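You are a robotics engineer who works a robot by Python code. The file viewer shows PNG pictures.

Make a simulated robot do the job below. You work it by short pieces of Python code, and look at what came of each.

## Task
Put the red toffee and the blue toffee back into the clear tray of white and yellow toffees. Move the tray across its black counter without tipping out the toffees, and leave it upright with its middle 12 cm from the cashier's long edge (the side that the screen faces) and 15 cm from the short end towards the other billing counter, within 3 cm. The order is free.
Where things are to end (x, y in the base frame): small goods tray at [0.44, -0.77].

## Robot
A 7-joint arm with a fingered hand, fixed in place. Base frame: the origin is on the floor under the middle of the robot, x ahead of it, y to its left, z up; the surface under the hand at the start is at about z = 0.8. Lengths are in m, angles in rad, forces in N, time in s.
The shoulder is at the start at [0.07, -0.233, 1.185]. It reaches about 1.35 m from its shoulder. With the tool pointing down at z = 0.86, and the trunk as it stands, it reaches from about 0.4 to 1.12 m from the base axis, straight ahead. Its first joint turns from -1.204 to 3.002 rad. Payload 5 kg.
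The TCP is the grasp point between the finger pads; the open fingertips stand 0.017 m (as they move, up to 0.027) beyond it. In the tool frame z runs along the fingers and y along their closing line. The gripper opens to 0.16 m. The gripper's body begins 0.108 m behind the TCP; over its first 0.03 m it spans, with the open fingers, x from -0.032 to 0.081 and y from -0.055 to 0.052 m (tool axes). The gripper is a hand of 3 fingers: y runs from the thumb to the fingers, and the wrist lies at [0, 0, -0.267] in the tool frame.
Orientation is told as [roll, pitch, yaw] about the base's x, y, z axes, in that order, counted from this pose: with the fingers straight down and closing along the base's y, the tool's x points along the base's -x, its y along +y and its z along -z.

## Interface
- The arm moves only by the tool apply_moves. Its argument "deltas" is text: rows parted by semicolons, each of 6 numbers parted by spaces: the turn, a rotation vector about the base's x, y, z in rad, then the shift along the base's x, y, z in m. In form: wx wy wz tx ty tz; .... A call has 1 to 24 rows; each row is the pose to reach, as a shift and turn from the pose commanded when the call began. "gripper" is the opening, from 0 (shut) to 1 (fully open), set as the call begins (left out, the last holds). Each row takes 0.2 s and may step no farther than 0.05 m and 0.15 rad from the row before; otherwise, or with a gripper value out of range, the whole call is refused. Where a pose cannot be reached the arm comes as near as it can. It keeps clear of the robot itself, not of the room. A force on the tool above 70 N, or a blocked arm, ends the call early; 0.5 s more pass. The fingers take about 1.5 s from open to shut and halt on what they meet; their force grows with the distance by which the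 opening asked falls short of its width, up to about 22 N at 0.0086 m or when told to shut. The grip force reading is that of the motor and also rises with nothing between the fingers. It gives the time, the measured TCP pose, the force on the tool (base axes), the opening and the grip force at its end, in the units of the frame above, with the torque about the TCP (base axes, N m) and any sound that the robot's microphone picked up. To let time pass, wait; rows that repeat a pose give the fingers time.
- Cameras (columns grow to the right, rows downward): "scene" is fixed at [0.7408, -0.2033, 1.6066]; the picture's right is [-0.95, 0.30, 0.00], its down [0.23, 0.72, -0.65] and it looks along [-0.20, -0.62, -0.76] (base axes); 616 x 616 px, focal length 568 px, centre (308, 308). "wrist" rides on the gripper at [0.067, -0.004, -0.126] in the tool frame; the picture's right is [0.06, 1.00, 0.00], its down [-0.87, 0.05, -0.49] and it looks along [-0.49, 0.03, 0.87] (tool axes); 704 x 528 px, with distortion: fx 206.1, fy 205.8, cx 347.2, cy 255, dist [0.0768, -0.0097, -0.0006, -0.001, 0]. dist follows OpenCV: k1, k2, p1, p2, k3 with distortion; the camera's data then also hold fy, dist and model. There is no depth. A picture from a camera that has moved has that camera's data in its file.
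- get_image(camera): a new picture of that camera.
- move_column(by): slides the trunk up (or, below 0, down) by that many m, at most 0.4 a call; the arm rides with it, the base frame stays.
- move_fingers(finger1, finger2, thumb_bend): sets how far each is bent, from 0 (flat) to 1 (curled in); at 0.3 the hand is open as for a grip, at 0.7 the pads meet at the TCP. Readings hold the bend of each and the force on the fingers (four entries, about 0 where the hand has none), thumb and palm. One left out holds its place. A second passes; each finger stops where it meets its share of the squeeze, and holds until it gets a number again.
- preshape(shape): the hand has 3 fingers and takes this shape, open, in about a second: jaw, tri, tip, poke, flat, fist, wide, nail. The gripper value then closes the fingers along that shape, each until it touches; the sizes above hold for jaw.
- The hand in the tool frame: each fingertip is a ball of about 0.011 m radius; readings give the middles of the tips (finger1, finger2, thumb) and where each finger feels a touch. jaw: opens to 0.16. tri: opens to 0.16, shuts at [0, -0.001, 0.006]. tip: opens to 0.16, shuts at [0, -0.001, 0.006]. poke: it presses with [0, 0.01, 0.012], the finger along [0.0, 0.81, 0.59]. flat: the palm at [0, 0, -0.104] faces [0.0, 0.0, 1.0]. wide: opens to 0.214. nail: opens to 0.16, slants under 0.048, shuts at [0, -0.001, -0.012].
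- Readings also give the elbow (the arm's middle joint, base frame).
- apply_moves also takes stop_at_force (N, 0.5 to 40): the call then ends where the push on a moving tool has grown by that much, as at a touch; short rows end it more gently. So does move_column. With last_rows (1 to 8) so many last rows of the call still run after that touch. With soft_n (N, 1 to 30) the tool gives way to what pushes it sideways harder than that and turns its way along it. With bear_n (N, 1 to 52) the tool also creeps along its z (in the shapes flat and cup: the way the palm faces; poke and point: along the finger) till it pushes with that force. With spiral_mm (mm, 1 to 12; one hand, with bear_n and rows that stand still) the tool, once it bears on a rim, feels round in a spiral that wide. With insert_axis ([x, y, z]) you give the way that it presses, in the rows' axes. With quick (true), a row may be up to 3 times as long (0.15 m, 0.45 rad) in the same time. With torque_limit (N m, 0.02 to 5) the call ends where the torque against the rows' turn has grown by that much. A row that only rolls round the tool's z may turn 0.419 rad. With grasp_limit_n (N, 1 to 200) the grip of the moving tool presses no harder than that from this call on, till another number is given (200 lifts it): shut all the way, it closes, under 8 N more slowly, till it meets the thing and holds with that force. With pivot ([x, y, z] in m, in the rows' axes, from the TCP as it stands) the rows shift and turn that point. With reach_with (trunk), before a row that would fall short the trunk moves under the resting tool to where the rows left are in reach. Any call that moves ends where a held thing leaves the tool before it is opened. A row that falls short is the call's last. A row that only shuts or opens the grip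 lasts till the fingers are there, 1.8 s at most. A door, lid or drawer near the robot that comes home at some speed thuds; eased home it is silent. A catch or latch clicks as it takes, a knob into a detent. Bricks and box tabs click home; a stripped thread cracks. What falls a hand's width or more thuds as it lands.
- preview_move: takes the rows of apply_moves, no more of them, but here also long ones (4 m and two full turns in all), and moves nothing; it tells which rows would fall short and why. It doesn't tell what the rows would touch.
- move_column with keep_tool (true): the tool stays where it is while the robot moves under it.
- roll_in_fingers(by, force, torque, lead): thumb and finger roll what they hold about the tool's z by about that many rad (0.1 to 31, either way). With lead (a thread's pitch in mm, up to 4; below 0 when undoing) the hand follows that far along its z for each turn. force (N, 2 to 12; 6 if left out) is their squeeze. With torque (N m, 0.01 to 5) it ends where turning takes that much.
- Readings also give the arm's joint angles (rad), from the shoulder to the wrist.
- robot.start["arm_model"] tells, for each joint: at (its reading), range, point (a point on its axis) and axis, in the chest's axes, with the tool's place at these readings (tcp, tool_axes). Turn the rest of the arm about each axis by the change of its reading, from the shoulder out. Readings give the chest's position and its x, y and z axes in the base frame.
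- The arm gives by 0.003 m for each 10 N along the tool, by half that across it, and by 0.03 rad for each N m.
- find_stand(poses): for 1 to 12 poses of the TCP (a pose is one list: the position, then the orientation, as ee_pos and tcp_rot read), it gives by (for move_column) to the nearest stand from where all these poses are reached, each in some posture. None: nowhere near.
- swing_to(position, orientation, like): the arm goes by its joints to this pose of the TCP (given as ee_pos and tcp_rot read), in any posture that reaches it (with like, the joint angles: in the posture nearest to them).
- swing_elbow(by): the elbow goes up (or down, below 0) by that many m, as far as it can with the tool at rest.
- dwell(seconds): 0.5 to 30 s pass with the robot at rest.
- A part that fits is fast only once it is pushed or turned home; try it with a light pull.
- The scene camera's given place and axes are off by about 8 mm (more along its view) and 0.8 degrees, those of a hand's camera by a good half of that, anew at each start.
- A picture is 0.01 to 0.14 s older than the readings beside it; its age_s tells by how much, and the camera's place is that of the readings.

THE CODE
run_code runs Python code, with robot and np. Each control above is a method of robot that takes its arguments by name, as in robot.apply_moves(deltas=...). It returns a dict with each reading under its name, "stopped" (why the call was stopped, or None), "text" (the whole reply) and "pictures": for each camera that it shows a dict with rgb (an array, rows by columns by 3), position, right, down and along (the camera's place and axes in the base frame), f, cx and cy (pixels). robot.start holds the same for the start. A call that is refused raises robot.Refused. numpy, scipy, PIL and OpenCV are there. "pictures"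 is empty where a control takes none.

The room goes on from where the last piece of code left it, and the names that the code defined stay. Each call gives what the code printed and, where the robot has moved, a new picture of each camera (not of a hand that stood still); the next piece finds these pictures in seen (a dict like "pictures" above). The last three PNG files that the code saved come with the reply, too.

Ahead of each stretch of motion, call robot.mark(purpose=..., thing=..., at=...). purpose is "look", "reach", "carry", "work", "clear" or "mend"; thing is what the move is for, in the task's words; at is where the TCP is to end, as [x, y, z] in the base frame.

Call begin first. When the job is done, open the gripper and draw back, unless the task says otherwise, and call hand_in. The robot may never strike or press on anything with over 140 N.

Request:
begin()

```text
The code runs in /workdir/runs/start0.
time: 0.0
ee_pos: [0.4647, -0.6506, 1.121]
tcp_rot: [0.001, 0.002, 0.001]
ft_force: [1.0, 0.1, -0.7]
ft_torque: [-0.01, -0.01, 0.0]
grip_width: 0.16
grasp_force: 0.0
shape: jaw
bend: [0.3, 0.3, 0.3]
finger forces: [0.1, 0.1, 0.1, 0.1, 0.0, 0.0]
fingertips: [[0.0152, 0.0903, 0.0068], [-0.0148, 0.0904, 0.0074], [0.0, -0.0925, 0.0058]]
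joint angles: [0.218, 2.274, -0.195, 2.047, -1.285, 0.63, 0.419]
elbow: [0.0252, -0.6647, 1.5422]
trunk travel left (down, up): [-0.575, 0.365]
chest position: [0.0024, -0.008, 1.1844]
chest axes: [[1.0, -0.0002, -0.0016], [0.0002, 1.0, 0.0057], [0.0016, -0.0057, 1.0]]
at 0 s; pictures: scene, wrist
```

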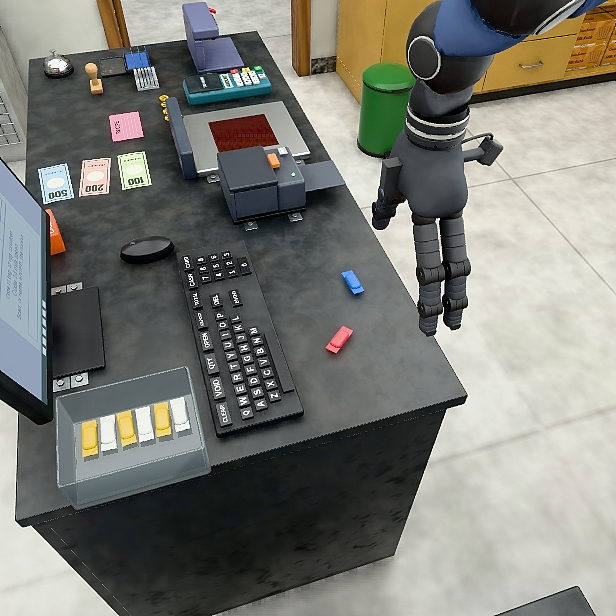

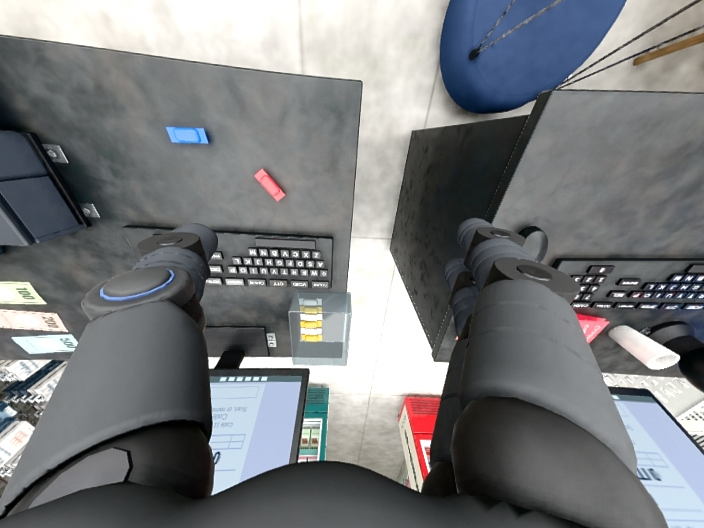

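```python
import numpy as np, cv2
from PIL import Image
s=robot.start
print({k:(v if k not in('pictures','text') else '') for k,v in s.items()})
for c,p in s['pictures'].items():
    print(c,{k:v for k,v in p.items() if k!='rgb'}, p['rgb'].shape)
P0=s['pictures']
def crop(rgb,x0,y0,x1,y1,z,name):
    im=Image.fromarray(np.asarray(rgb).astype(np.uint8)).crop((x0,y0,x1,y1)).resize(((x1-x0)*z,(y1-y0)*z),Image.BICUBIC)
    im.save(name)
crop(P0['scene']['rgb'],0,340,250,540,4,'a.png')
crop(P0['scene']['rgb'],280,240,480,440,5,'b.png')
crop(P0['wrist']['rgb'],140,60,400,400,4,'c.png')
```

```text
{'stopped': None, 'text': '', 'time': 0.0, 'ee_pos': [0.4647, -0.6506, 1.121], 'tcp_rot': [0.001, 0.002, 0.001], 'ft_force': [1.0, 0.1, -0.7], 'ft_torque': [-0.01, -0.01, 0.0], 'grip_width': 0.16, 'grasp_force': 0.0, 'shape': 'jaw', 'bend': [0.3, 0.3, 0.3], 'finger forces': [0.1, 0.1, 0.1, 0.1, 0.0, 0.0], 'fingertips': [[0.0152, 0.0903, 0.0068], [-0.0148, 0.0904, 0.0074], [0.0, -0.0925, 0.0058]], 'joint angles': [0.218, 2.274, -0.195, 2.047, -1.285, 0.63, 0.419], 'elbow': [0.0252, -0.6647, 1.5422], 'trunk travel left (down, up)': [-0.575, 0.365], 'chest position': [0.0024, -0.008, 1.1844], 'chest axes': [[1.0, -0.0002, -0.0016], [0.0002, 1.0, 0.0057], [0.0016, -0.0057, 1.0]], 'pictures': '', 'arm_model': {'at': [0.21869, 2.27434, -0.19513, 2.0464, -1.28526, 0.62971, 0.41923], 'range': [[-1.15192, 2.96706], [-0.40143, 2.56563], [-2.56563, 2.56563], [0.03491, 2.51327], [-1.46608, 1.46608], [-2.00713, 2.00713], [-3.00197, 3.00197]], 'point': [[0.0681, -0.1385, 0.0014], [0.0681, -0.2265, 0.0019], [0.0442, -0.3543, 0.109], [0.026, -0.6574, 0.3615], [0.439, -0.5847, 0.2873], [0.4617, -0.6362, 0.2117], [0.4618, -0.6368, 0.1568]], 'axis': [[0.0, -1.0, 0.0057], [-0.9758, -0.0012, -0.2185], [-0.1414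, -0.759, 0.6356], [0.0257, 0.639, 0.7688], [0.3275, -0.732, 0.5974], [0.9135, 0.4068, -0.0023], [0.0022, -0.0106, -0.9999]], 'slides': [False, False, False, False, False, False, False], 'tcp': [0.4623, -0.639, -0.055], 'tool_axes': [[-1.0, 0.0002, -0.0022], [0.0003, 0.9999, -0.0106], [0.0022, -0.0106, -0.9999]]}}
scene {'position': array([ 0.7408, -0.2033,  1.6066]), 'right': array([-0.9542,  0.2992,  0.    ]), 'down': array([ 0.2261,  0.7211, -0.6549]), 'along': array([-0.1959, -0.6249, -0.7557]), 'f': 568.0, 'cx': 308.0, 'cy': 308.0, 'age_s': 0.093} (616, 616, 3)
wrist {'position': array([ 0.4001, -0.6572,  1.2463]), 'right': array([-6.180e-02,  9.981e-01,  9.000e-04]), 'down': array([0.8697, 0.0534, 0.4906]), 'along': array([ 0.4896,  0.0311, -0.8713]), 'f': 206.1, 'cx': 347.2, 'cy': 255.0, 'fy': 205.8, 'dist': array([ 0.0768, -0.0097, -0.0006, -0.001 ,  0.    ]), 'model': 'radial', 'age_s': 0.086} (528, 704, 3)
at 0 s; pictures: a.png, b.png, c.png
```

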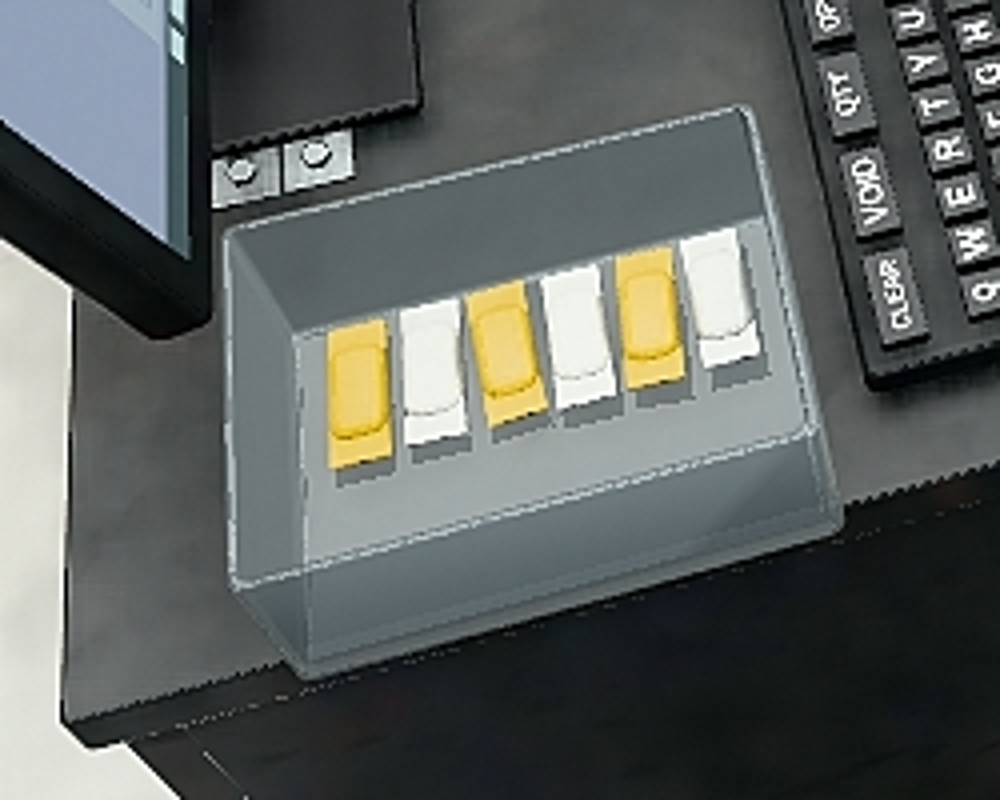

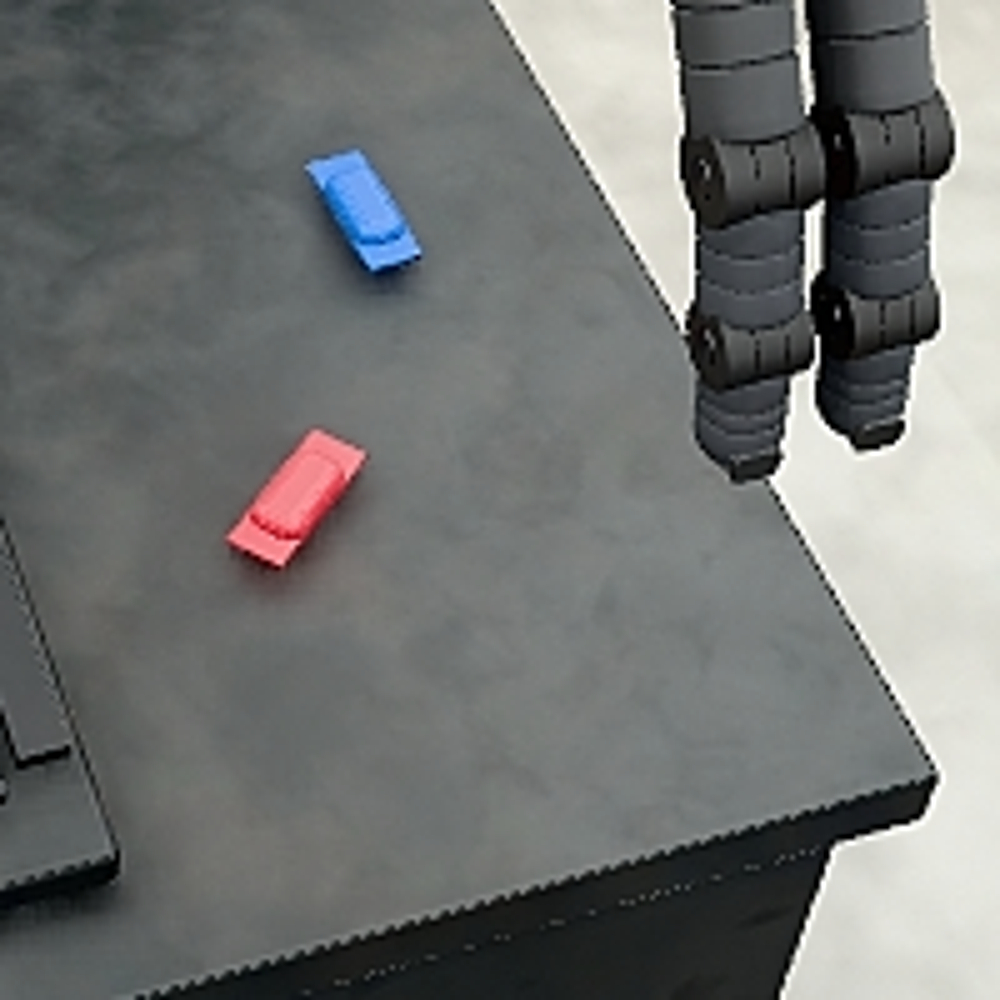

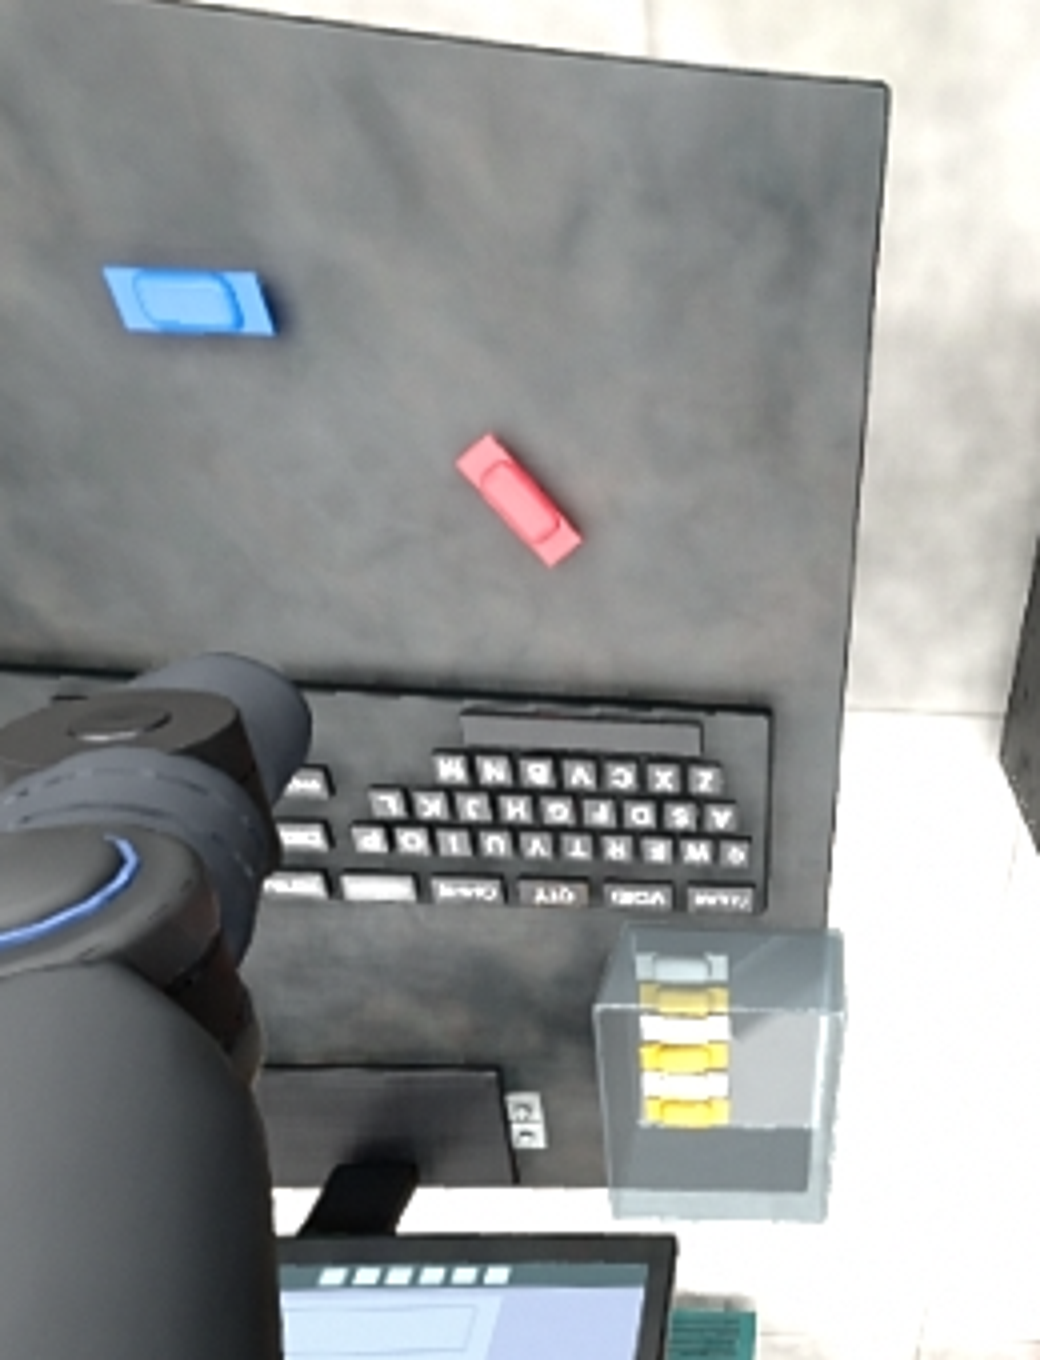

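```python
def ray(p,u,v):
    if 'dist' in p and p.get('dist') is not None:
        K=np.array([[p['f'],0,p['cx']],[0,p['fy'],p['cy']],[0,0,1.]])
        xy=cv2.undistortPointsIter(np.array([[[u,v]]],float),K,np.array(p['dist']),None,None,(3,100,1e-9))[0,0]
    else: xy=((u-p['cx'])/p['f'],(v-p['cy'])/p['f'])
    d=np.array(p['along'])+xy[0]*np.array(p['right'])+xy[1]*np.array(p['down'])
    return np.array(p['position']),d/np.linalg.norm(d)
def onz(p,u,v,z):
    o,d=ray(p,u,v); return o+d*(z-o[2])/d[2]
def proj(p,X):
    X=np.atleast_2d(X)-np.array(p['position'])
    c=np.stack([X@np.array(p['right']),X@np.array(p['down']),X@np.array(p['along'])],1)
    if 'dist' in p and p.get('dist') is not None:
        K=np.array([[p['f'],0,p['cx']],[0,p['fy'],p['cy']],[0,0,1.]])
        return cv2.projectPoints(c,np.zeros(3),np.zeros(3),K,np.array(p['dist']))[0][:,0]
    return np.stack([p['cx']+p['f']*c[:,0]/c[:,2],p['cy']+p['f']*c[:,1]/c[:,2]],1)
def tri(*obs):
    A=np.zeros((3,3));b=np.zeros(3);R=[]
    for p,u,v in obs:
        o,d=ray(p,u,v);M=np.eye(3)-np.outer(d,d);A+=M;b+=M@o;R.append((o,M))
    X=np.linalg.solve(A,b)
    return X,max(np.linalg.norm(M@(X-o)) for o,M in R)
np.set_printoptions(precision=4,suppress=True)
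S,W=P0['scene'],P0['wrist']
A=lambda x,y:(x/4-.5,340+y/4-.5)
B=lambda x,y:(280+x/5-.5,240+y/5-.5)
C=lambda x,y:(140+x/4-.5,60+y/4-.5)
pairs={'corner':(B(937,775),C(888,86)),'red':(B(297,497),C(519,500)),'blue':(B(364,210),C(188,301)),
'kbd corner':(B(118,852),C(770,710)),
'rim near -y':(A(748,105),C(595,1005)),'rim near +y':(A(812,428),C(845,1012)),
'rim far -y':(A(226,232),C(612,1218)),'rim far +y':(A(234,587),C(826,1220)),
'base near +y':(A(842,530),C(840,932)),
'bolt1':(A(316,155),C(524,1110)),'bolt2':(A(242,172),C(528,1135)),
'yellow far':(A(358,392),C(687,1112)),
'scr corner':(A(208,325),C(676,1238)),
}
for k,(a,b) in pairs.items():
    print(k,*tri((S,*a),(W,*b)))
```

```text
corner [ 0.3142 -0.635   0.7519] 0.0016024862630104667
red [ 0.4958 -0.8133  0.7709] 0.008578573374734312
blue [ 0.4186 -0.951   0.7686] 0.011312044964740059
kbd corner [ 0.6059 -0.6764  0.7866] 0.005918276706079341
rim near -y [ 0.7724 -0.77    0.865 ] 0.00978904023524447
rim near +y [ 0.7739 -0.6195  0.8637] 0.006773945660668568
rim far -y [ 0.9715 -0.7694  0.8685] 0.010467936304940154
rim far +y [ 0.9718 -0.6189  0.8677] 0.007605993436943661
base near +y [ 0.7754 -0.6199  0.7833] 0.009030771981432253
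bolt1 [ 0.9565 -0.8541  0.7934] 0.01025147531027222
bolt2 [ 0.9872 -0.8549  0.7923] 0.009795714576271044
yellow far [ 0.9447 -0.7271  0.8009] 0.010043383108073229
scr corner [ 0.9758 -0.7224  0.879 ] 0.01061201357958911
at 0 s; pictures: none, as the robot has not moved
```

```python
def cropg(rgb,x0,y0,x1,y1,z,name,step=10,gamma=1.0,pts=None):
    a=np.asarray(rgb).astype(np.float32)/255
    a=(a**gamma*255).astype(np.uint8)
    im=np.array(Image.fromarray(a).crop((x0,y0,x1,y1)).resize(((x1-x0)*z,(y1-y0)*z),Image.BICUBIC))
    if pts is not None:
        for u,v in pts:
            cv2.circle(im,(int(round((u+.5-x0)*z)),int(round((v+.5-y0)*z))),3,(255,0,255),-1)
    Image.fromarray(im).save(name)
cropg(S['rgb'],0,130,330,450,3,'a.png',gamma=0.7)
cropg(W['rgb'],0,110,200,380,5,'b.png',gamma=0.7)
cropg(W['rgb'],230,220,370,400,7,'c.png',gamma=0.9)
```

```text
at 0 s; pictures: a.png, b.png, c.png
```

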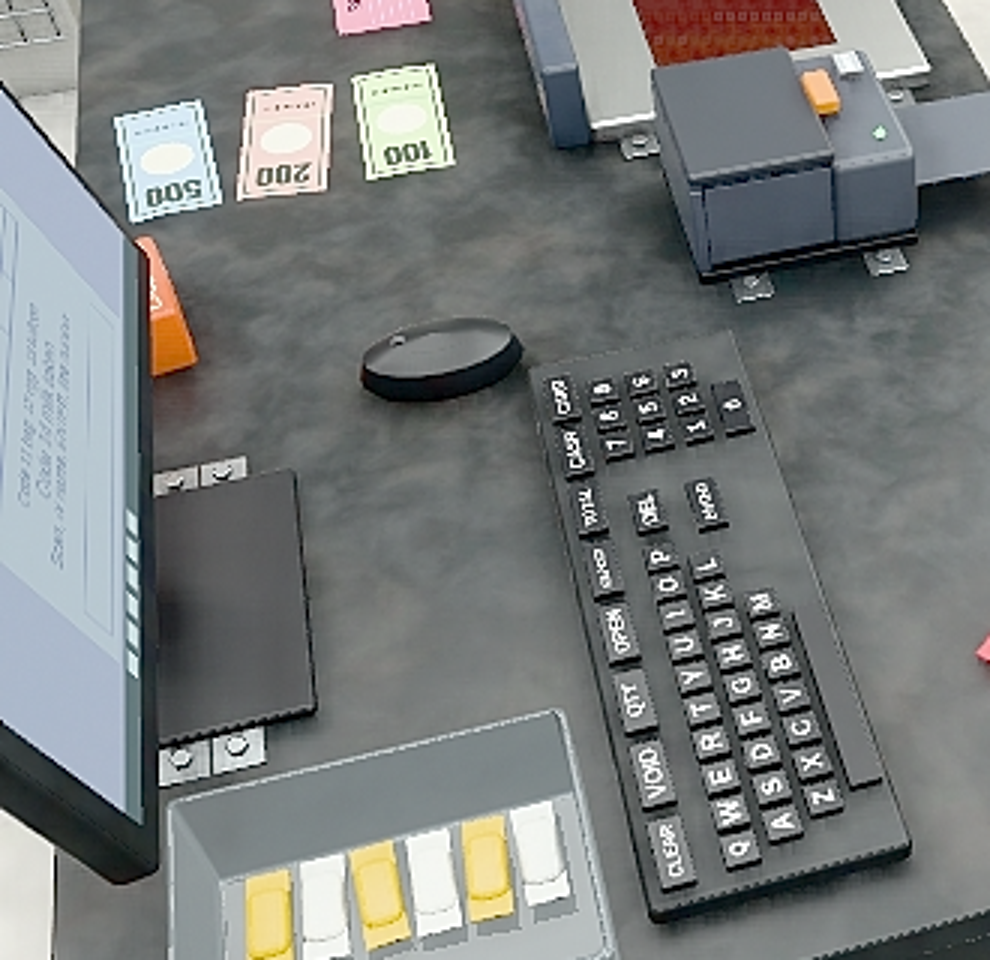

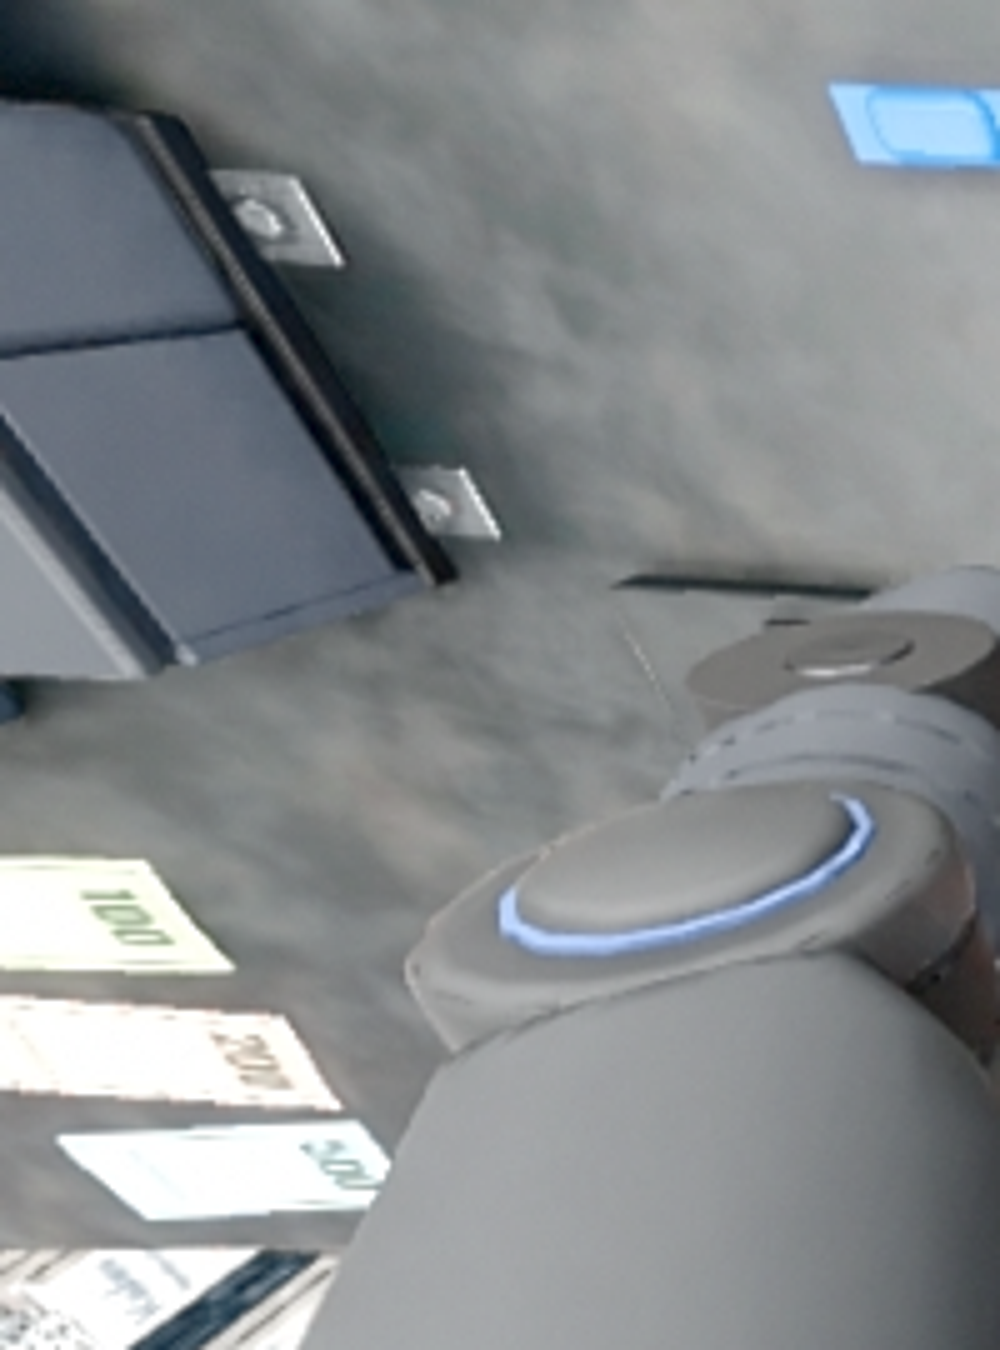

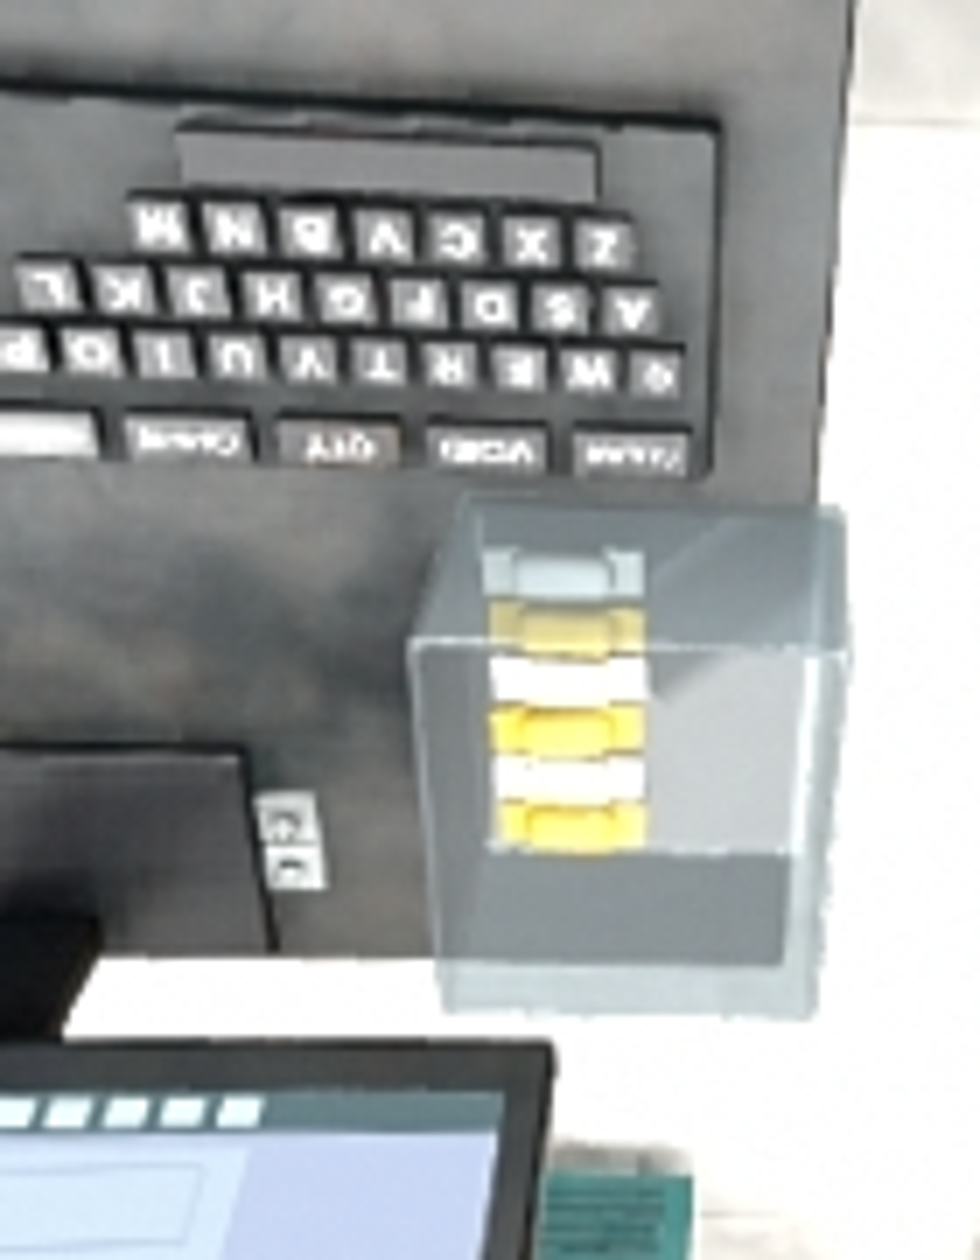

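```python
from scipy.optimize import least_squares
from scipy.spatial.transform import Rotation as Rot
A2=lambda x,y:(x/3-.5,130+y/3-.5)
W2=lambda x,y:(x/5-.5,110+y/5-.5)
W3=lambda x,y:(230+x/7-.5,220+y/7-.5)
# name: (height above counter or None, [(cam,u,v)...])
PT={}
def add(n,h,*obs): 
    PT.setdefault(n,[h,[]])[1].extend(obs)
CAM={'S':S,'W0':W}
add('corner',0,('S',*B(937,775)),('W0',*C(888,86)))
add('farcorner',0,('S',*A(62,715)),('W0',*W3(783,965)))
for n,a,b in [('r1',B(316,429),C(491,433)),('r2',B(368,453),C(456,464)),('r3',B(279,569),C(553,568)),('r4',B(226,541),C(582,540))]: pass
# red: scene corners: top(316,429) right(368,453) bottom(279,569) left(226,541)
add('r_a',None,('S',*B(316,429)),('W0',*C(456,464)))
add('r_b',None,('S',*B(368,453)),('W0',*C(491,433)))
add('r_c',None,('S',*B(279,569)),('W0',*C(582,540)))
add('r_d',None,('S',*B(226,541)),('W0',*C(553,568)))
add('b_a',None,('S',*B(305,163)),('W0',*C(126,332)))
add('b_b',None,('S',*B(357,149)),('W0',*C(103,266)))
add('b_c',None,('S',*B(424,257)),('W0',*C(256,272)))
add('b_d',None,('S',*B(371,272)),('W0',*C(276,337)))
add('n100a',0.0005,('S',*A2(455,167)),('W0',*W2(147,861)))
add('n100b',0.0005,('S',*A2(367,179)),('W0',*W2(235,971)))
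add('n200a',0.0005,('S',*A2(327,194)),('W0',*W2(284,1016)))
add('n200b',0.0005,('S',*A2(237,198)),('W0',*W2(342,1109)))
add('n500a',0.0005,('S',*A2(222,207)),('W0',*W2(358,1121)))
add('n500c',0.0005,('S',*A2(202,100)),('W0',*W2(56,1135)))
add('n500d',0.0005,('S',*A2(112,116)),('W0',*W2(147,1220)))
add('pb1',None,('S',*A2(885,258)),('W0',*W2(254,215)))
add('pb2',None,('S',*A2(753,283)),('W0',*W2(428,505)))
add('pl1',0.002,('S',*A2(909,270)),('W0',*W2(298,176)))
add('pl2',0.002,('S',*A2(870,276)),('W0',*W2(344,266)))
add('pl3',0.002,('S',*A2(775,296)),('W0',*W2(463,468)))
add('pl4',0.002,('S',*A2(737,302)),('W0',*W2(501,539)))
add('mp1',0.002,('S',*A2(267,763)),('W0',*W3(313,792)))
add('mb',None,('S',*A2(317,708)),('W0',*W3(242,755)))
for n,a,b in [('Q',(740,848),(657,377)),('Z',(823,795),(602,245)),('M',(762,601),(160,228)),('P',(661,557),(20,352)),('T',(704,712),(381,365)),('G',(739,685),(345,305)),('A',(781,822),(633,310))]:
    add('k'+n,None,('S',*A2(*a)),('W0',*W3(*b)))
add('rim_n-',None,('S',*A(748,105)),('W0',*W3(410,640)))
add('rim_n+',None,('S',*A(812,428)),('W0',*W3(848,652)))
add('rim_f-',None,('S',*A(226,232)),('W0',*W3(445,1012)))
add('rim_f+',None,('S',*A(234,587)),('W0',*W3(817,1017)))
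add('base_n+',0.0,('S',*A(842,530)),('W0',*W3(842,510)))
add('scr',None,('S',*A(208,322)),('W0',*W3(553,1043)))
def adj(p,d):
    R=np.stack([p['right'],p['down'],p['along']],1)
    U,_,Vt=np.linalg.svd(R);R=U@Vt
    q=dict(p);q['position']=np.array(p['position'])+R@d[3:]
    R2=R@Rot.from_rotvec(d[:3]).as_matrix()
    q['right'],q['down'],q['along']=R2.T
    return q
def bundle(zprior=None,verbose=True,extra=None):
    names=list(PT)
    X0=[tri(*[(CAM[c],u,v) for c,u,v in PT[n][1]])[0] for n in names]
    wc=[c for c in CAM if c[0]=='W']
    def cams(x):
        out={}
        for c in CAM:
            if c[0]=='S': out[c]=adj(CAM[c],x[:6])
            else: 
                i=wc.index(c); out[c]=adj(adj(CAM[c],x[6:12]),x[13+6*i:19+6*i])
        return out
    o=13+6*len(wc)
    def f(x):
        cs=cams(x);r=[x[:3]/0.01,x[3:6]/np.array([.006,.006,.01]),x[6:9]/0.006,x[9:12]/0.003]
        for i in range(len(wc)): r+= [x[13+6*i:16+6*i]/0.002,x[16+6*i:19+6*i]/0.0007]
        if zprior: r.append([(x[12]-zprior[0])/zprior[1]])
        X=x[o:].reshape(-1,3)
        for c in CAM:
            idx=[(i,u,v) for i,n in enumerate(names) for cc,u,v in PT[n][1] if cc==c]
            if idx:
                idx=np.array(idx); r.append(((proj(cs[c],X[idx[:,0].astype(int)])-idx[:,1:])/0.5).ravel())
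        for i,n in enumerate(names):
            if PT[n][0] is not None: r.append([(X[i,2]-x[12]-PT[n][0])/0.001])
        if extra: r.append(extra(cs,dict(zip(names,X)),x[12]))
        return np.concatenate(r)
    x0=np.concatenate([np.zeros(12),[0.78],np.zeros(6*len(wc)),np.ravel(X0)])
    sol=least_squares(f,x0,loss='soft_l1',f_scale=2,x_scale=0.01)
    x=sol.x;cs=cams(x);X=dict(zip(names,x[o:].reshape(-1,3)))
    cov=np.linalg.inv(sol.jac.T@sol.jac)
    print('scene',x[:6],'wrist',x[6:12],'z',x[12],'+-',cov[12,12]**.5,'cost',sol.cost)
    if verbose:
        for n in names: print(n,X[n],[np.round(proj(cs[c],X[n])[0]-(u,v),1).tolist() for c,u,v in PT[n][1]])
    return x,cs,X
x,cs,X=bundle()
```

```text
scene [ 0.0089 -0.0011 -0.0054  0.0009 -0.0101 -0.0064] wrist [ 0.0034  0.0054  0.0046  0.001  -0.0003  0.0018] z 0.7947394107188446 +- 0.008455412585822398 cost 18.835999283200948
corner [ 0.3218 -0.6329  0.7946] [[-0.2, -0.1], [0.2, -0.1]]
farcorner [ 1.0505 -0.6342  0.7946] [[0.2, 0.2], [-0.5, 0.5]]
r_a [ 0.4768 -0.8309  0.8059] [[-0.1, -0.1], [0.1, -0.1]]
r_b [ 0.4621 -0.8127  0.8068] [[0.3, 0.3], [-0.3, 0.3]]
r_c [ 0.51   -0.7754  0.8027] [[0.1, 0.1], [-0.1, 0.1]]
r_d [ 0.5248 -0.791   0.8053] [[0.1, 0.1], [-0.1, 0.1]]
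b_a [ 0.4346 -0.9623  0.8065] [[0.2, 0.2], [-0.2, 0.1]]
b_b [ 0.411  -0.964   0.8049] [[0.4, 0.6], [-0.5, 0.4]]
b_c [ 0.4063 -0.902   0.8043] [[0.1, 0.1], [-0.1, 0.1]]
b_d [ 0.4299 -0.8994  0.8063] [[-0.1, -0.1], [0.1, -0.1]]
n100a [ 0.7653 -1.3825  0.7952] [[0.0, -0.1], [0.1, 0.0]]
n100b [ 0.8338 -1.3851  0.7953] [[-0.0, 0.3], [-0.2, -0.0]]
n200a [ 0.8648 -1.3795  0.7951] [[0.1, -0.9], [0.4, -0.0]]
n200b [ 0.9329 -1.3887  0.7956] [[-0.2, 0.5], [-0.3, -0.2]]
n500a [ 0.9439 -1.3856  0.7951] [[0.0, -0.7], [0.4, -0.0]]
n500c [ 0.9553 -1.5329  0.7953] [[-0.1, 0.5], [-0.2, -0.0]]
n500d [ 1.0263 -1.5311  0.7954] [[-0.1, 0.5], [-0.3, -0.1]]
pb1 [ 0.4711 -1.1713  0.7989] [[-0.1, -0.4], [0.2, -0.1]]
pb2 [ 0.5732 -1.1664  0.8037] [[-0.1, -0.4], [0.2, -0.1]]
pl1 [ 0.4575 -1.1531  0.7968] [[0.0, 0.2], [-0.1, 0.0]]
pl2 [ 0.4865 -1.1556  0.7966] [[0.2, 0.0], [-0.1, 0.2]]
pl3 [ 0.5596 -1.1547  0.7966] [[0.1, -0.1], [0.0, 0.1]]
pl4 [ 0.5885 -1.1553  0.797 ] [[-0.2, 0.1], [-0.0, -0.2]]
mp1 [ 0.9363 -0.843   0.7963] [[0.1, -0.3], [0.4, 0.3]]
mb [ 0.9049 -0.868   0.8034] [[-0.0, -0.0], [0.0, -0.0]]
kQ [ 0.691  -0.6933  0.821 ] [[-0.1, -0.1], [0.2, -0.2]]
kZ [ 0.6395 -0.7126  0.8205] [[0.0, 0.0], [-0.0, 0.0]]
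kM [ 0.6397 -0.8544  0.823 ] [[0.0, 0.0], [-0.0, 0.0]]
kP [ 0.691  -0.9077  0.8221] [[-0.0, -0.1], [0.1, -0.1]]
kT [ 0.6906 -0.788   0.82  ] [[-0.3, -0.4], [0.7, -0.5]]
kG [ 0.667  -0.7989  0.8213] [[-0.1, -0.1], [0.1, -0.1]]
kA [ 0.6656 -0.7029  0.8196] [[0.1, 0.1], [-0.2, 0.2]]
rim_n- [ 0.7661 -0.7714  0.8751] [[-0.1, -0.1], [0.1, -0.1]]
rim_n+ [ 0.7666 -0.6231  0.8746] [[0.1, 0.1], [-0.3, 0.2]]
rim_f- [ 0.9665 -0.771   0.8743] [[-0.0, -0.0], [0.0, -0.0]]
rim_f+ [ 0.9658 -0.6221  0.8743] [[0.1, 0.1], [-0.2, 0.2]]
base_n+ [ 0.7667 -0.6222  0.795 ] [[-0.3, -0.1], [0.3, -0.6]]
scr [ 0.9707 -0.7262  0.8832] [[-0.1, -0.1], [0.2, -0.2]]
at 0 s; pictures: none, as the robot has not moved
```

```python
Sc,Wc=cs['S'],cs['W0'];zt=x[12]
for n,a in [('y1',(332,470)),('y1',(392,458)),('w2',(405,446)),('w2',(467,434)),('y3',(488,428)),('y3',(546,413)),('w4',(556,408)),('w4',(617,394)),('y5',(626,390)),('y5',(684,378)),('w6',(700,368)),('w6',(758,356)),('y1 back',(328,330)),('w6 back',(738,228))]:
    print(n,onz(Sc,*A(*a),zt+0.004+0.0105))
print('kbd far corner top',onz(Sc,*A(868,378),zt+0.018),'bottom',onz(Sc,*A(872,390),zt))
print('kbd CLEAR',tri((Sc,*A2(670,852)),(Wc,*W3(632,457))))
print('tips in wrist',proj(Wc,np.array(s['ee_pos'])+np.array(s['fingertips'])*[-1,1,-1]),proj(W,np.array(s['ee_pos'])+np.array(s['fingertips'])*[-1,1,-1]))
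tips=np.array(s['ee_pos'])+np.array(s['fingertips'])*[-1,1,-1]
print('tips in scene',proj(Sc,tips))
cropg(S['rgb'],350,120,520,350,5,'a.png',gamma=0.6,pts=proj(Sc,tips))
cropg(W['rgb'],140,190,560,330,3,'b.png',gamma=0.7,pts=proj(Wc,tips))
R0=np.diag([-1.,1,-1])
def Rof(rpy): return Rot.from_euler('xyz',rpy)
def rowstr(rows): return '; '.join(' '.join('%.5f'%v for v in r) for r in rows)
p0=np.array(s['ee_pos'])
seq=[((0.4934,-0.8025,0.90),39),((0.4934,-0.8025,0.82),39),((0.55,-0.78,0.93),50),((0.85,-0.665,0.93),90),((0.85,-0.665,0.825),90),((0.85,-0.665,0.93),90),((0.866,-0.697,0.93),0),((0.866,-0.697,0.855),0),((0.44,-0.775,0.90),0),((0.44,-0.775,0.855),0),((0.44,-0.775,0.93),0),((0.42,-0.932,0.9),94),((0.42,-0.932,0.82),94),((0.44,-0.74,0.93),90)]
print(robot.preview_move(deltas=rowstr([[0,0,np.radians(y),*(np.array(p)-p0)] for p,y in seq]))['text'])
```

```text
y1 [ 0.9489 -0.6967  0.8092]
y1 [ 0.9266 -0.6951  0.8092]
w2 [ 0.9214 -0.6988  0.8092]
w2 [ 0.898  -0.6969  0.8092]
y3 [ 0.89   -0.6972  0.8092]
y3 [ 0.8677 -0.6971  0.8092]
w4 [ 0.8637 -0.6981  0.8092]
w4 [ 0.8401 -0.6972  0.8092]
y5 [ 0.8365 -0.698   0.8092]
y5 [ 0.8138 -0.6966  0.8092]
w6 [ 0.8071 -0.6991  0.8092]
w6 [ 0.7842 -0.6977  0.8092]
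y1 back [ 0.9478 -0.7602  0.8092]
w6 back [ 0.7824 -0.7599  0.8092]
kbd far corner top [ 0.7441 -0.6731  0.8127] bottom [ 0.7437 -0.6778  0.7947]
kbd CLEAR (array([ 0.7274, -0.7025,  0.8202]), np.float64(0.00040209972910618363))
tips in wrist [[485.104  230.4509]
 [468.607  267.8905]
 [208.3669 237.7241]] [[486.813  230.0842]
 [470.1107 267.1742]
 [213.8279 236.1045]]
tips in scene [[455.4717 321.8209]
 [431.7994 328.0682]
 [383.6377 225.0973]]
every row is in reach
fingertips at the last pose, as now bent (base frame): [[0.35, -0.755, 0.924], [0.35, -0.725, 0.924], [0.532, -0.74, 0.926]]
at 0 s; pictures: scene, wrist, a.png, b.png
```

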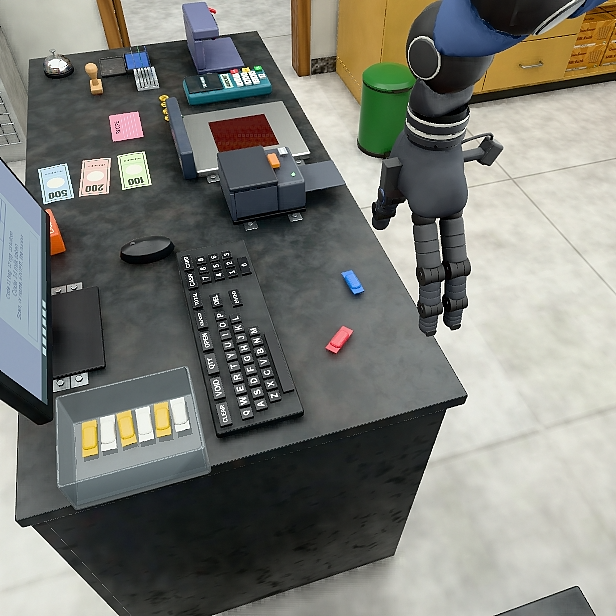

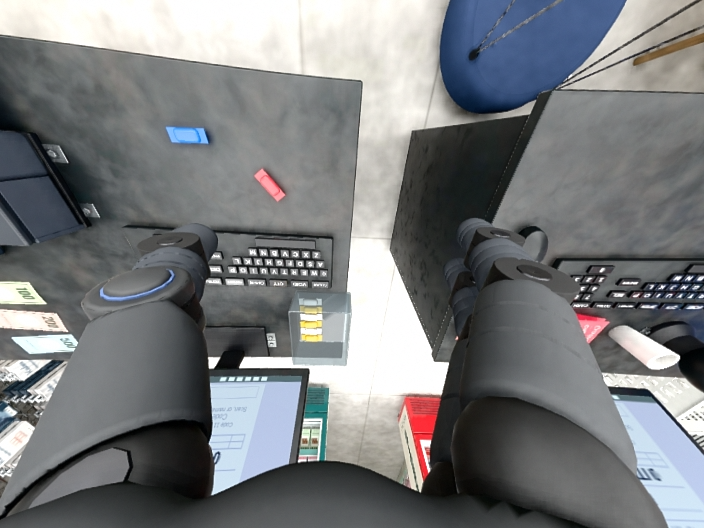

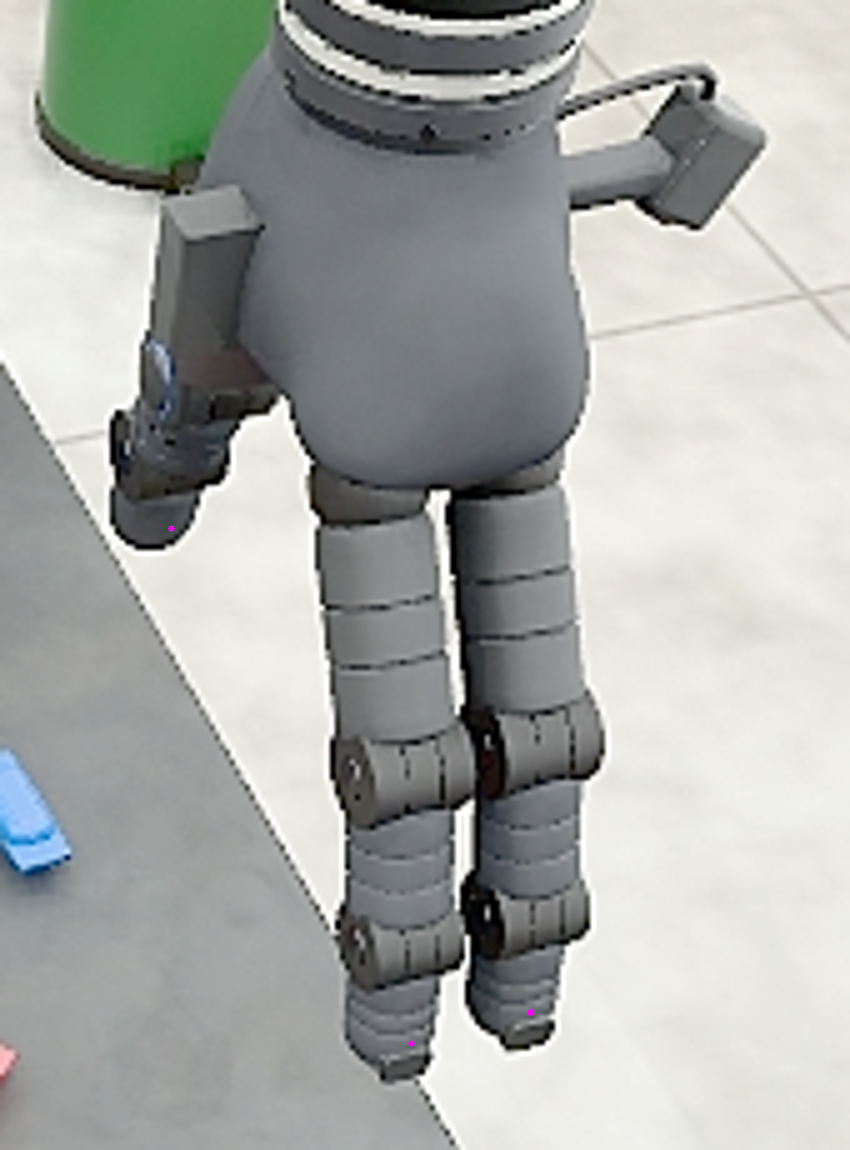

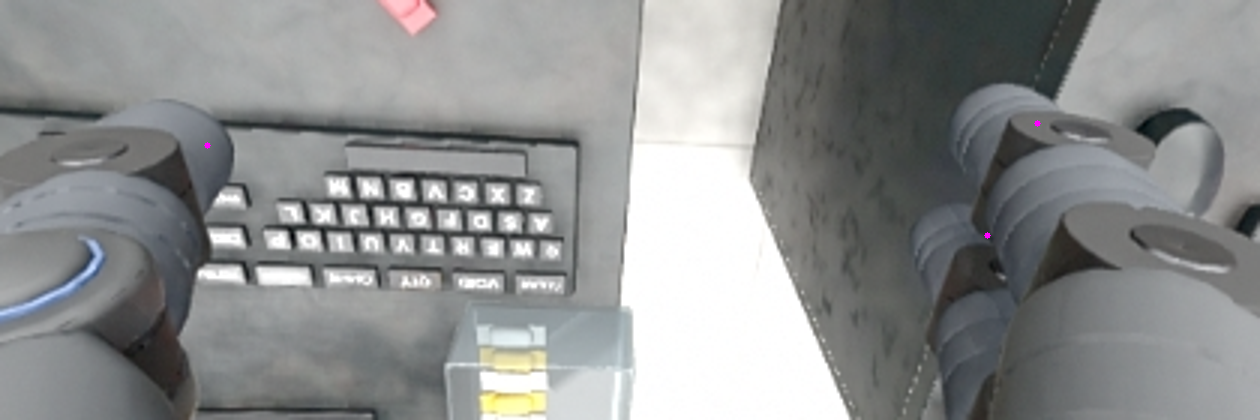

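```python
KN=[('W0',tips[0],(472.8,234.2),2.5),('W0',tips[1],(457.8,272.8),2.5),('W0',tips[2],(198.2,241.2),2.5),
    ('S',tips[0],(452.5,320.1),1.5),('S',tips[1],(427.9,326.5),1.5),('S',tips[2],(380.1,221.9),1.5)]
def extra(cs,X,z):
    r=[(proj(cs[c],P)[0]-uv)/sg for c,P,uv,sg in KN]
    return np.concatenate(r)
x,cs,X=bundle(extra=extra,verbose=False)
print(extra(cs,X,0))
for n in ['corner','farcorner','rim_n-','rim_n+','rim_f-','rim_f+','scr']: print(n,X[n])
def tof(X,k):
    a,b,c,d=[X[k+'_'+i] for i in 'abcd']; ax=(c+d-a-b)/2
    return (a+b+c+d)/4,np.degrees(np.arctan2(ax[1],ax[0])),np.linalg.norm(ax),np.linalg.norm(a-b+d-c)/2
print(tof(X,'r'),tof(X,'b'))
```

```text
scene [ 0.0078  0.0025 -0.0077  0.0038 -0.008  -0.0017] wrist [ 0.0033  0.0086  0.0043  0.0066 -0.0024  0.001 ] z 0.8000002249325733 +- 0.003982773654160629 cost 22.048717706234232
[ 0.4846 -0.0436  0.4055 -0.8213  0.2513 -0.0794 -0.4869 -0.2446  0.0255
 -0.3656 -0.0283  0.4315]
corner [ 0.32   -0.6264  0.7998]
farcorner [ 1.0393 -0.6266  0.8   ]
rim_n- [ 0.7594 -0.7627  0.8788]
rim_n+ [ 0.7599 -0.6163  0.8786]
rim_f- [ 0.9568 -0.7617  0.8783]
rim_f+ [ 0.9561 -0.6149  0.8787]
scr [ 0.961  -0.7175  0.8871]
(array([ 0.4899, -0.7936,  0.8098]), np.float64(38.89307635326031), np.float64(0.06083270519615868), np.float64(0.022187232542059027)) (array([ 0.418 , -0.921 ,  0.8107]), np.float64(94.37908306006187), np.float64(0.06153232618244298), np.float64(0.023436324922603887))
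at 0 s; pictures: none, as the robot has not moved
```

```python
from scipy.interpolate import CubicSpline, PchipInterpolator
last=robot.start
def show(r):
    for k in ['stopped','time','ee_pos','tcp_rot','ft_force','ft_torque','grip_width','grasp_force','finger forces','fingertips','joint angles']:
        print(k,r.get(k))
def plan(wps,v=0.16,w=0.55,nmin=3,start=None):
    # wps: list of (pos, rpy); a smooth path through them with eased ends
    st=start or last
    p0=np.array(st['ee_pos']);r0=Rof(st['tcp_rot'])
    Q=[np.zeros(6)]+[np.concatenate([(Rof(r)*r0.inv()).as_rotvec(),np.array(p)-p0]) for p,r in wps]
    Q=np.array(Q)
    d=np.maximum(np.linalg.norm(np.diff(Q[:,3:],axis=0),axis=1)/v,np.linalg.norm(np.diff(Q[:,:3],axis=0),axis=1)/w)
    t=np.concatenate([[0],np.cumsum(d)])
    f=PchipInterpolator(t,Q)
    tt=np.linspace(0,t[-1],400);q=f(tt)
    dd=np.maximum(np.linalg.norm(np.diff(q[:,3:],axis=0),axis=1)/v,np.linalg.norm(np.diff(q[:,:3],axis=0),axis=1)/w)
    L=np.concatenate([[0],np.cumsum(dd)])
    n=max(nmin,int(np.ceil(L[-1]/0.2))+2)
    while True:
        vel=np.minimum(np.minimum(np.arange(n)+1,n-np.arange(n))/3,1); u=np.cumsum(vel)/vel.sum()
        rows=f(np.interp(u*L[-1],L,tt))
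        st_=np.diff(np.vstack([np.zeros(6),rows]),axis=0)
        if np.linalg.norm(st_[:,3:],axis=1).max()<0.049 and np.linalg.norm(st_[:,:3],axis=1).max()<0.147: break
        n+=1
    return rows
def go(wps,v=0.16,w=0.55,nmin=3,**kw):
    global last
    rows=plan(wps,v,w,nmin)
    assert len(rows)<=24,len(rows)
    last=robot.apply_moves(deltas=rowstr(rows),**kw); show(last); return last
Y=lambda deg:(0,0,np.radians(deg))
robot.mark(purpose='reach',thing='red toffee',at=[0.490,-0.794,0.824])
r1=go([((0.488,-0.785,0.93),Y(36)),((0.490,-0.794,0.875),Y(38.9))],gripper=0.33)
```

```text
stopped None
time 3.6
ee_pos [0.4883, -0.7942, 0.8761]
tcp_rot [-0.001, -0.005, 0.677]
ft_force [-0.1, -0.7, 0.1]
ft_torque [0.03, 0.02, 0.01]
grip_width 0.0526
grasp_force 0.0
finger forces [0.0, 0.0, 0.0, 0.0, 0.0, 0.1]
fingertips [[0.0153, 0.0371, 0.0062], [-0.0149, 0.0364, 0.0051], [0.0, -0.0377, 0.0042]]
joint angles [0.003, 2.073, -0.471, 1.847, -0.986, 0.358, -0.414]
at 4 s; pictures: scene, wrist
```

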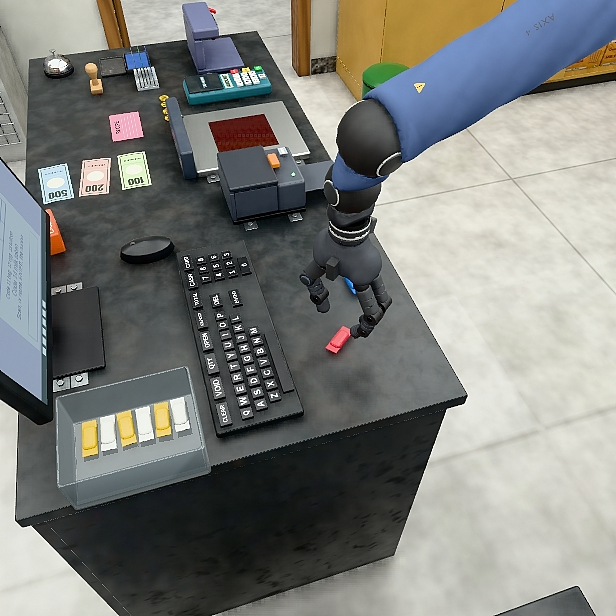

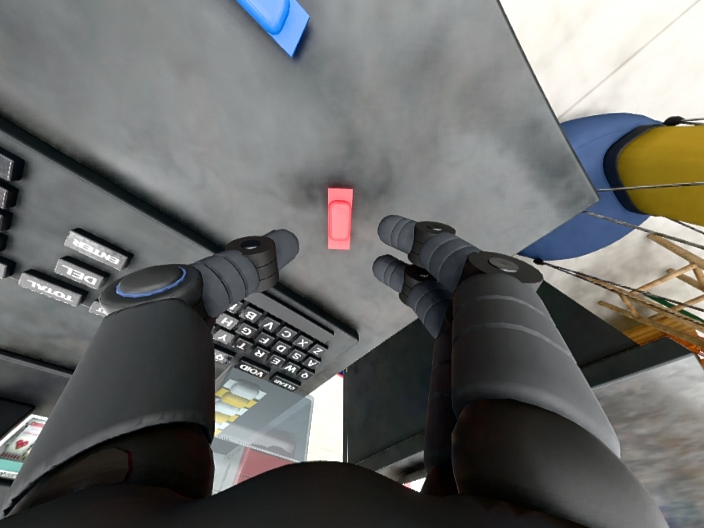

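```python
W1=seen['wrist'];S1=seen['scene'];CAM['W1']=W1
def tipsb(r): 
    return np.array(r['ee_pos'])+(Rof(r['tcp_rot']).as_matrix()@R0@np.array(r['fingertips']).T).T
W1c=adj(W1,x[6:12])
pts=np.vstack([proj(W1c,tipsb(r1)),proj(W1c,np.array([X['r_'+i] for i in 'abcd']+[X['b_c'],X['b_d'],X['corner']]))])
print(pts)
cropg(W1['rgb'],250,170,450,310,6,'a.png',pts=pts)
cropg(S1['rgb'],280,220,420,370,7,'b.png',gamma=0.6,pts=proj(cs['S'],tipsb(r1)))
cropg(W1['rgb'],180,290,380,470,6,'c.png')
```

```text
[[392.7074 233.7338]
 [385.2331 271.2624]
 [283.2418 249.4106]
 [327.1848 189.9007]
 [353.1238 191.6567]
 [347.9009 248.9681]
 [327.5301 250.6092]
 [310.3865  21.944 ]
 [292.0733  64.0663]
 [597.1007 201.902 ]]
at 4 s; pictures: a.png, b.png, c.png
```

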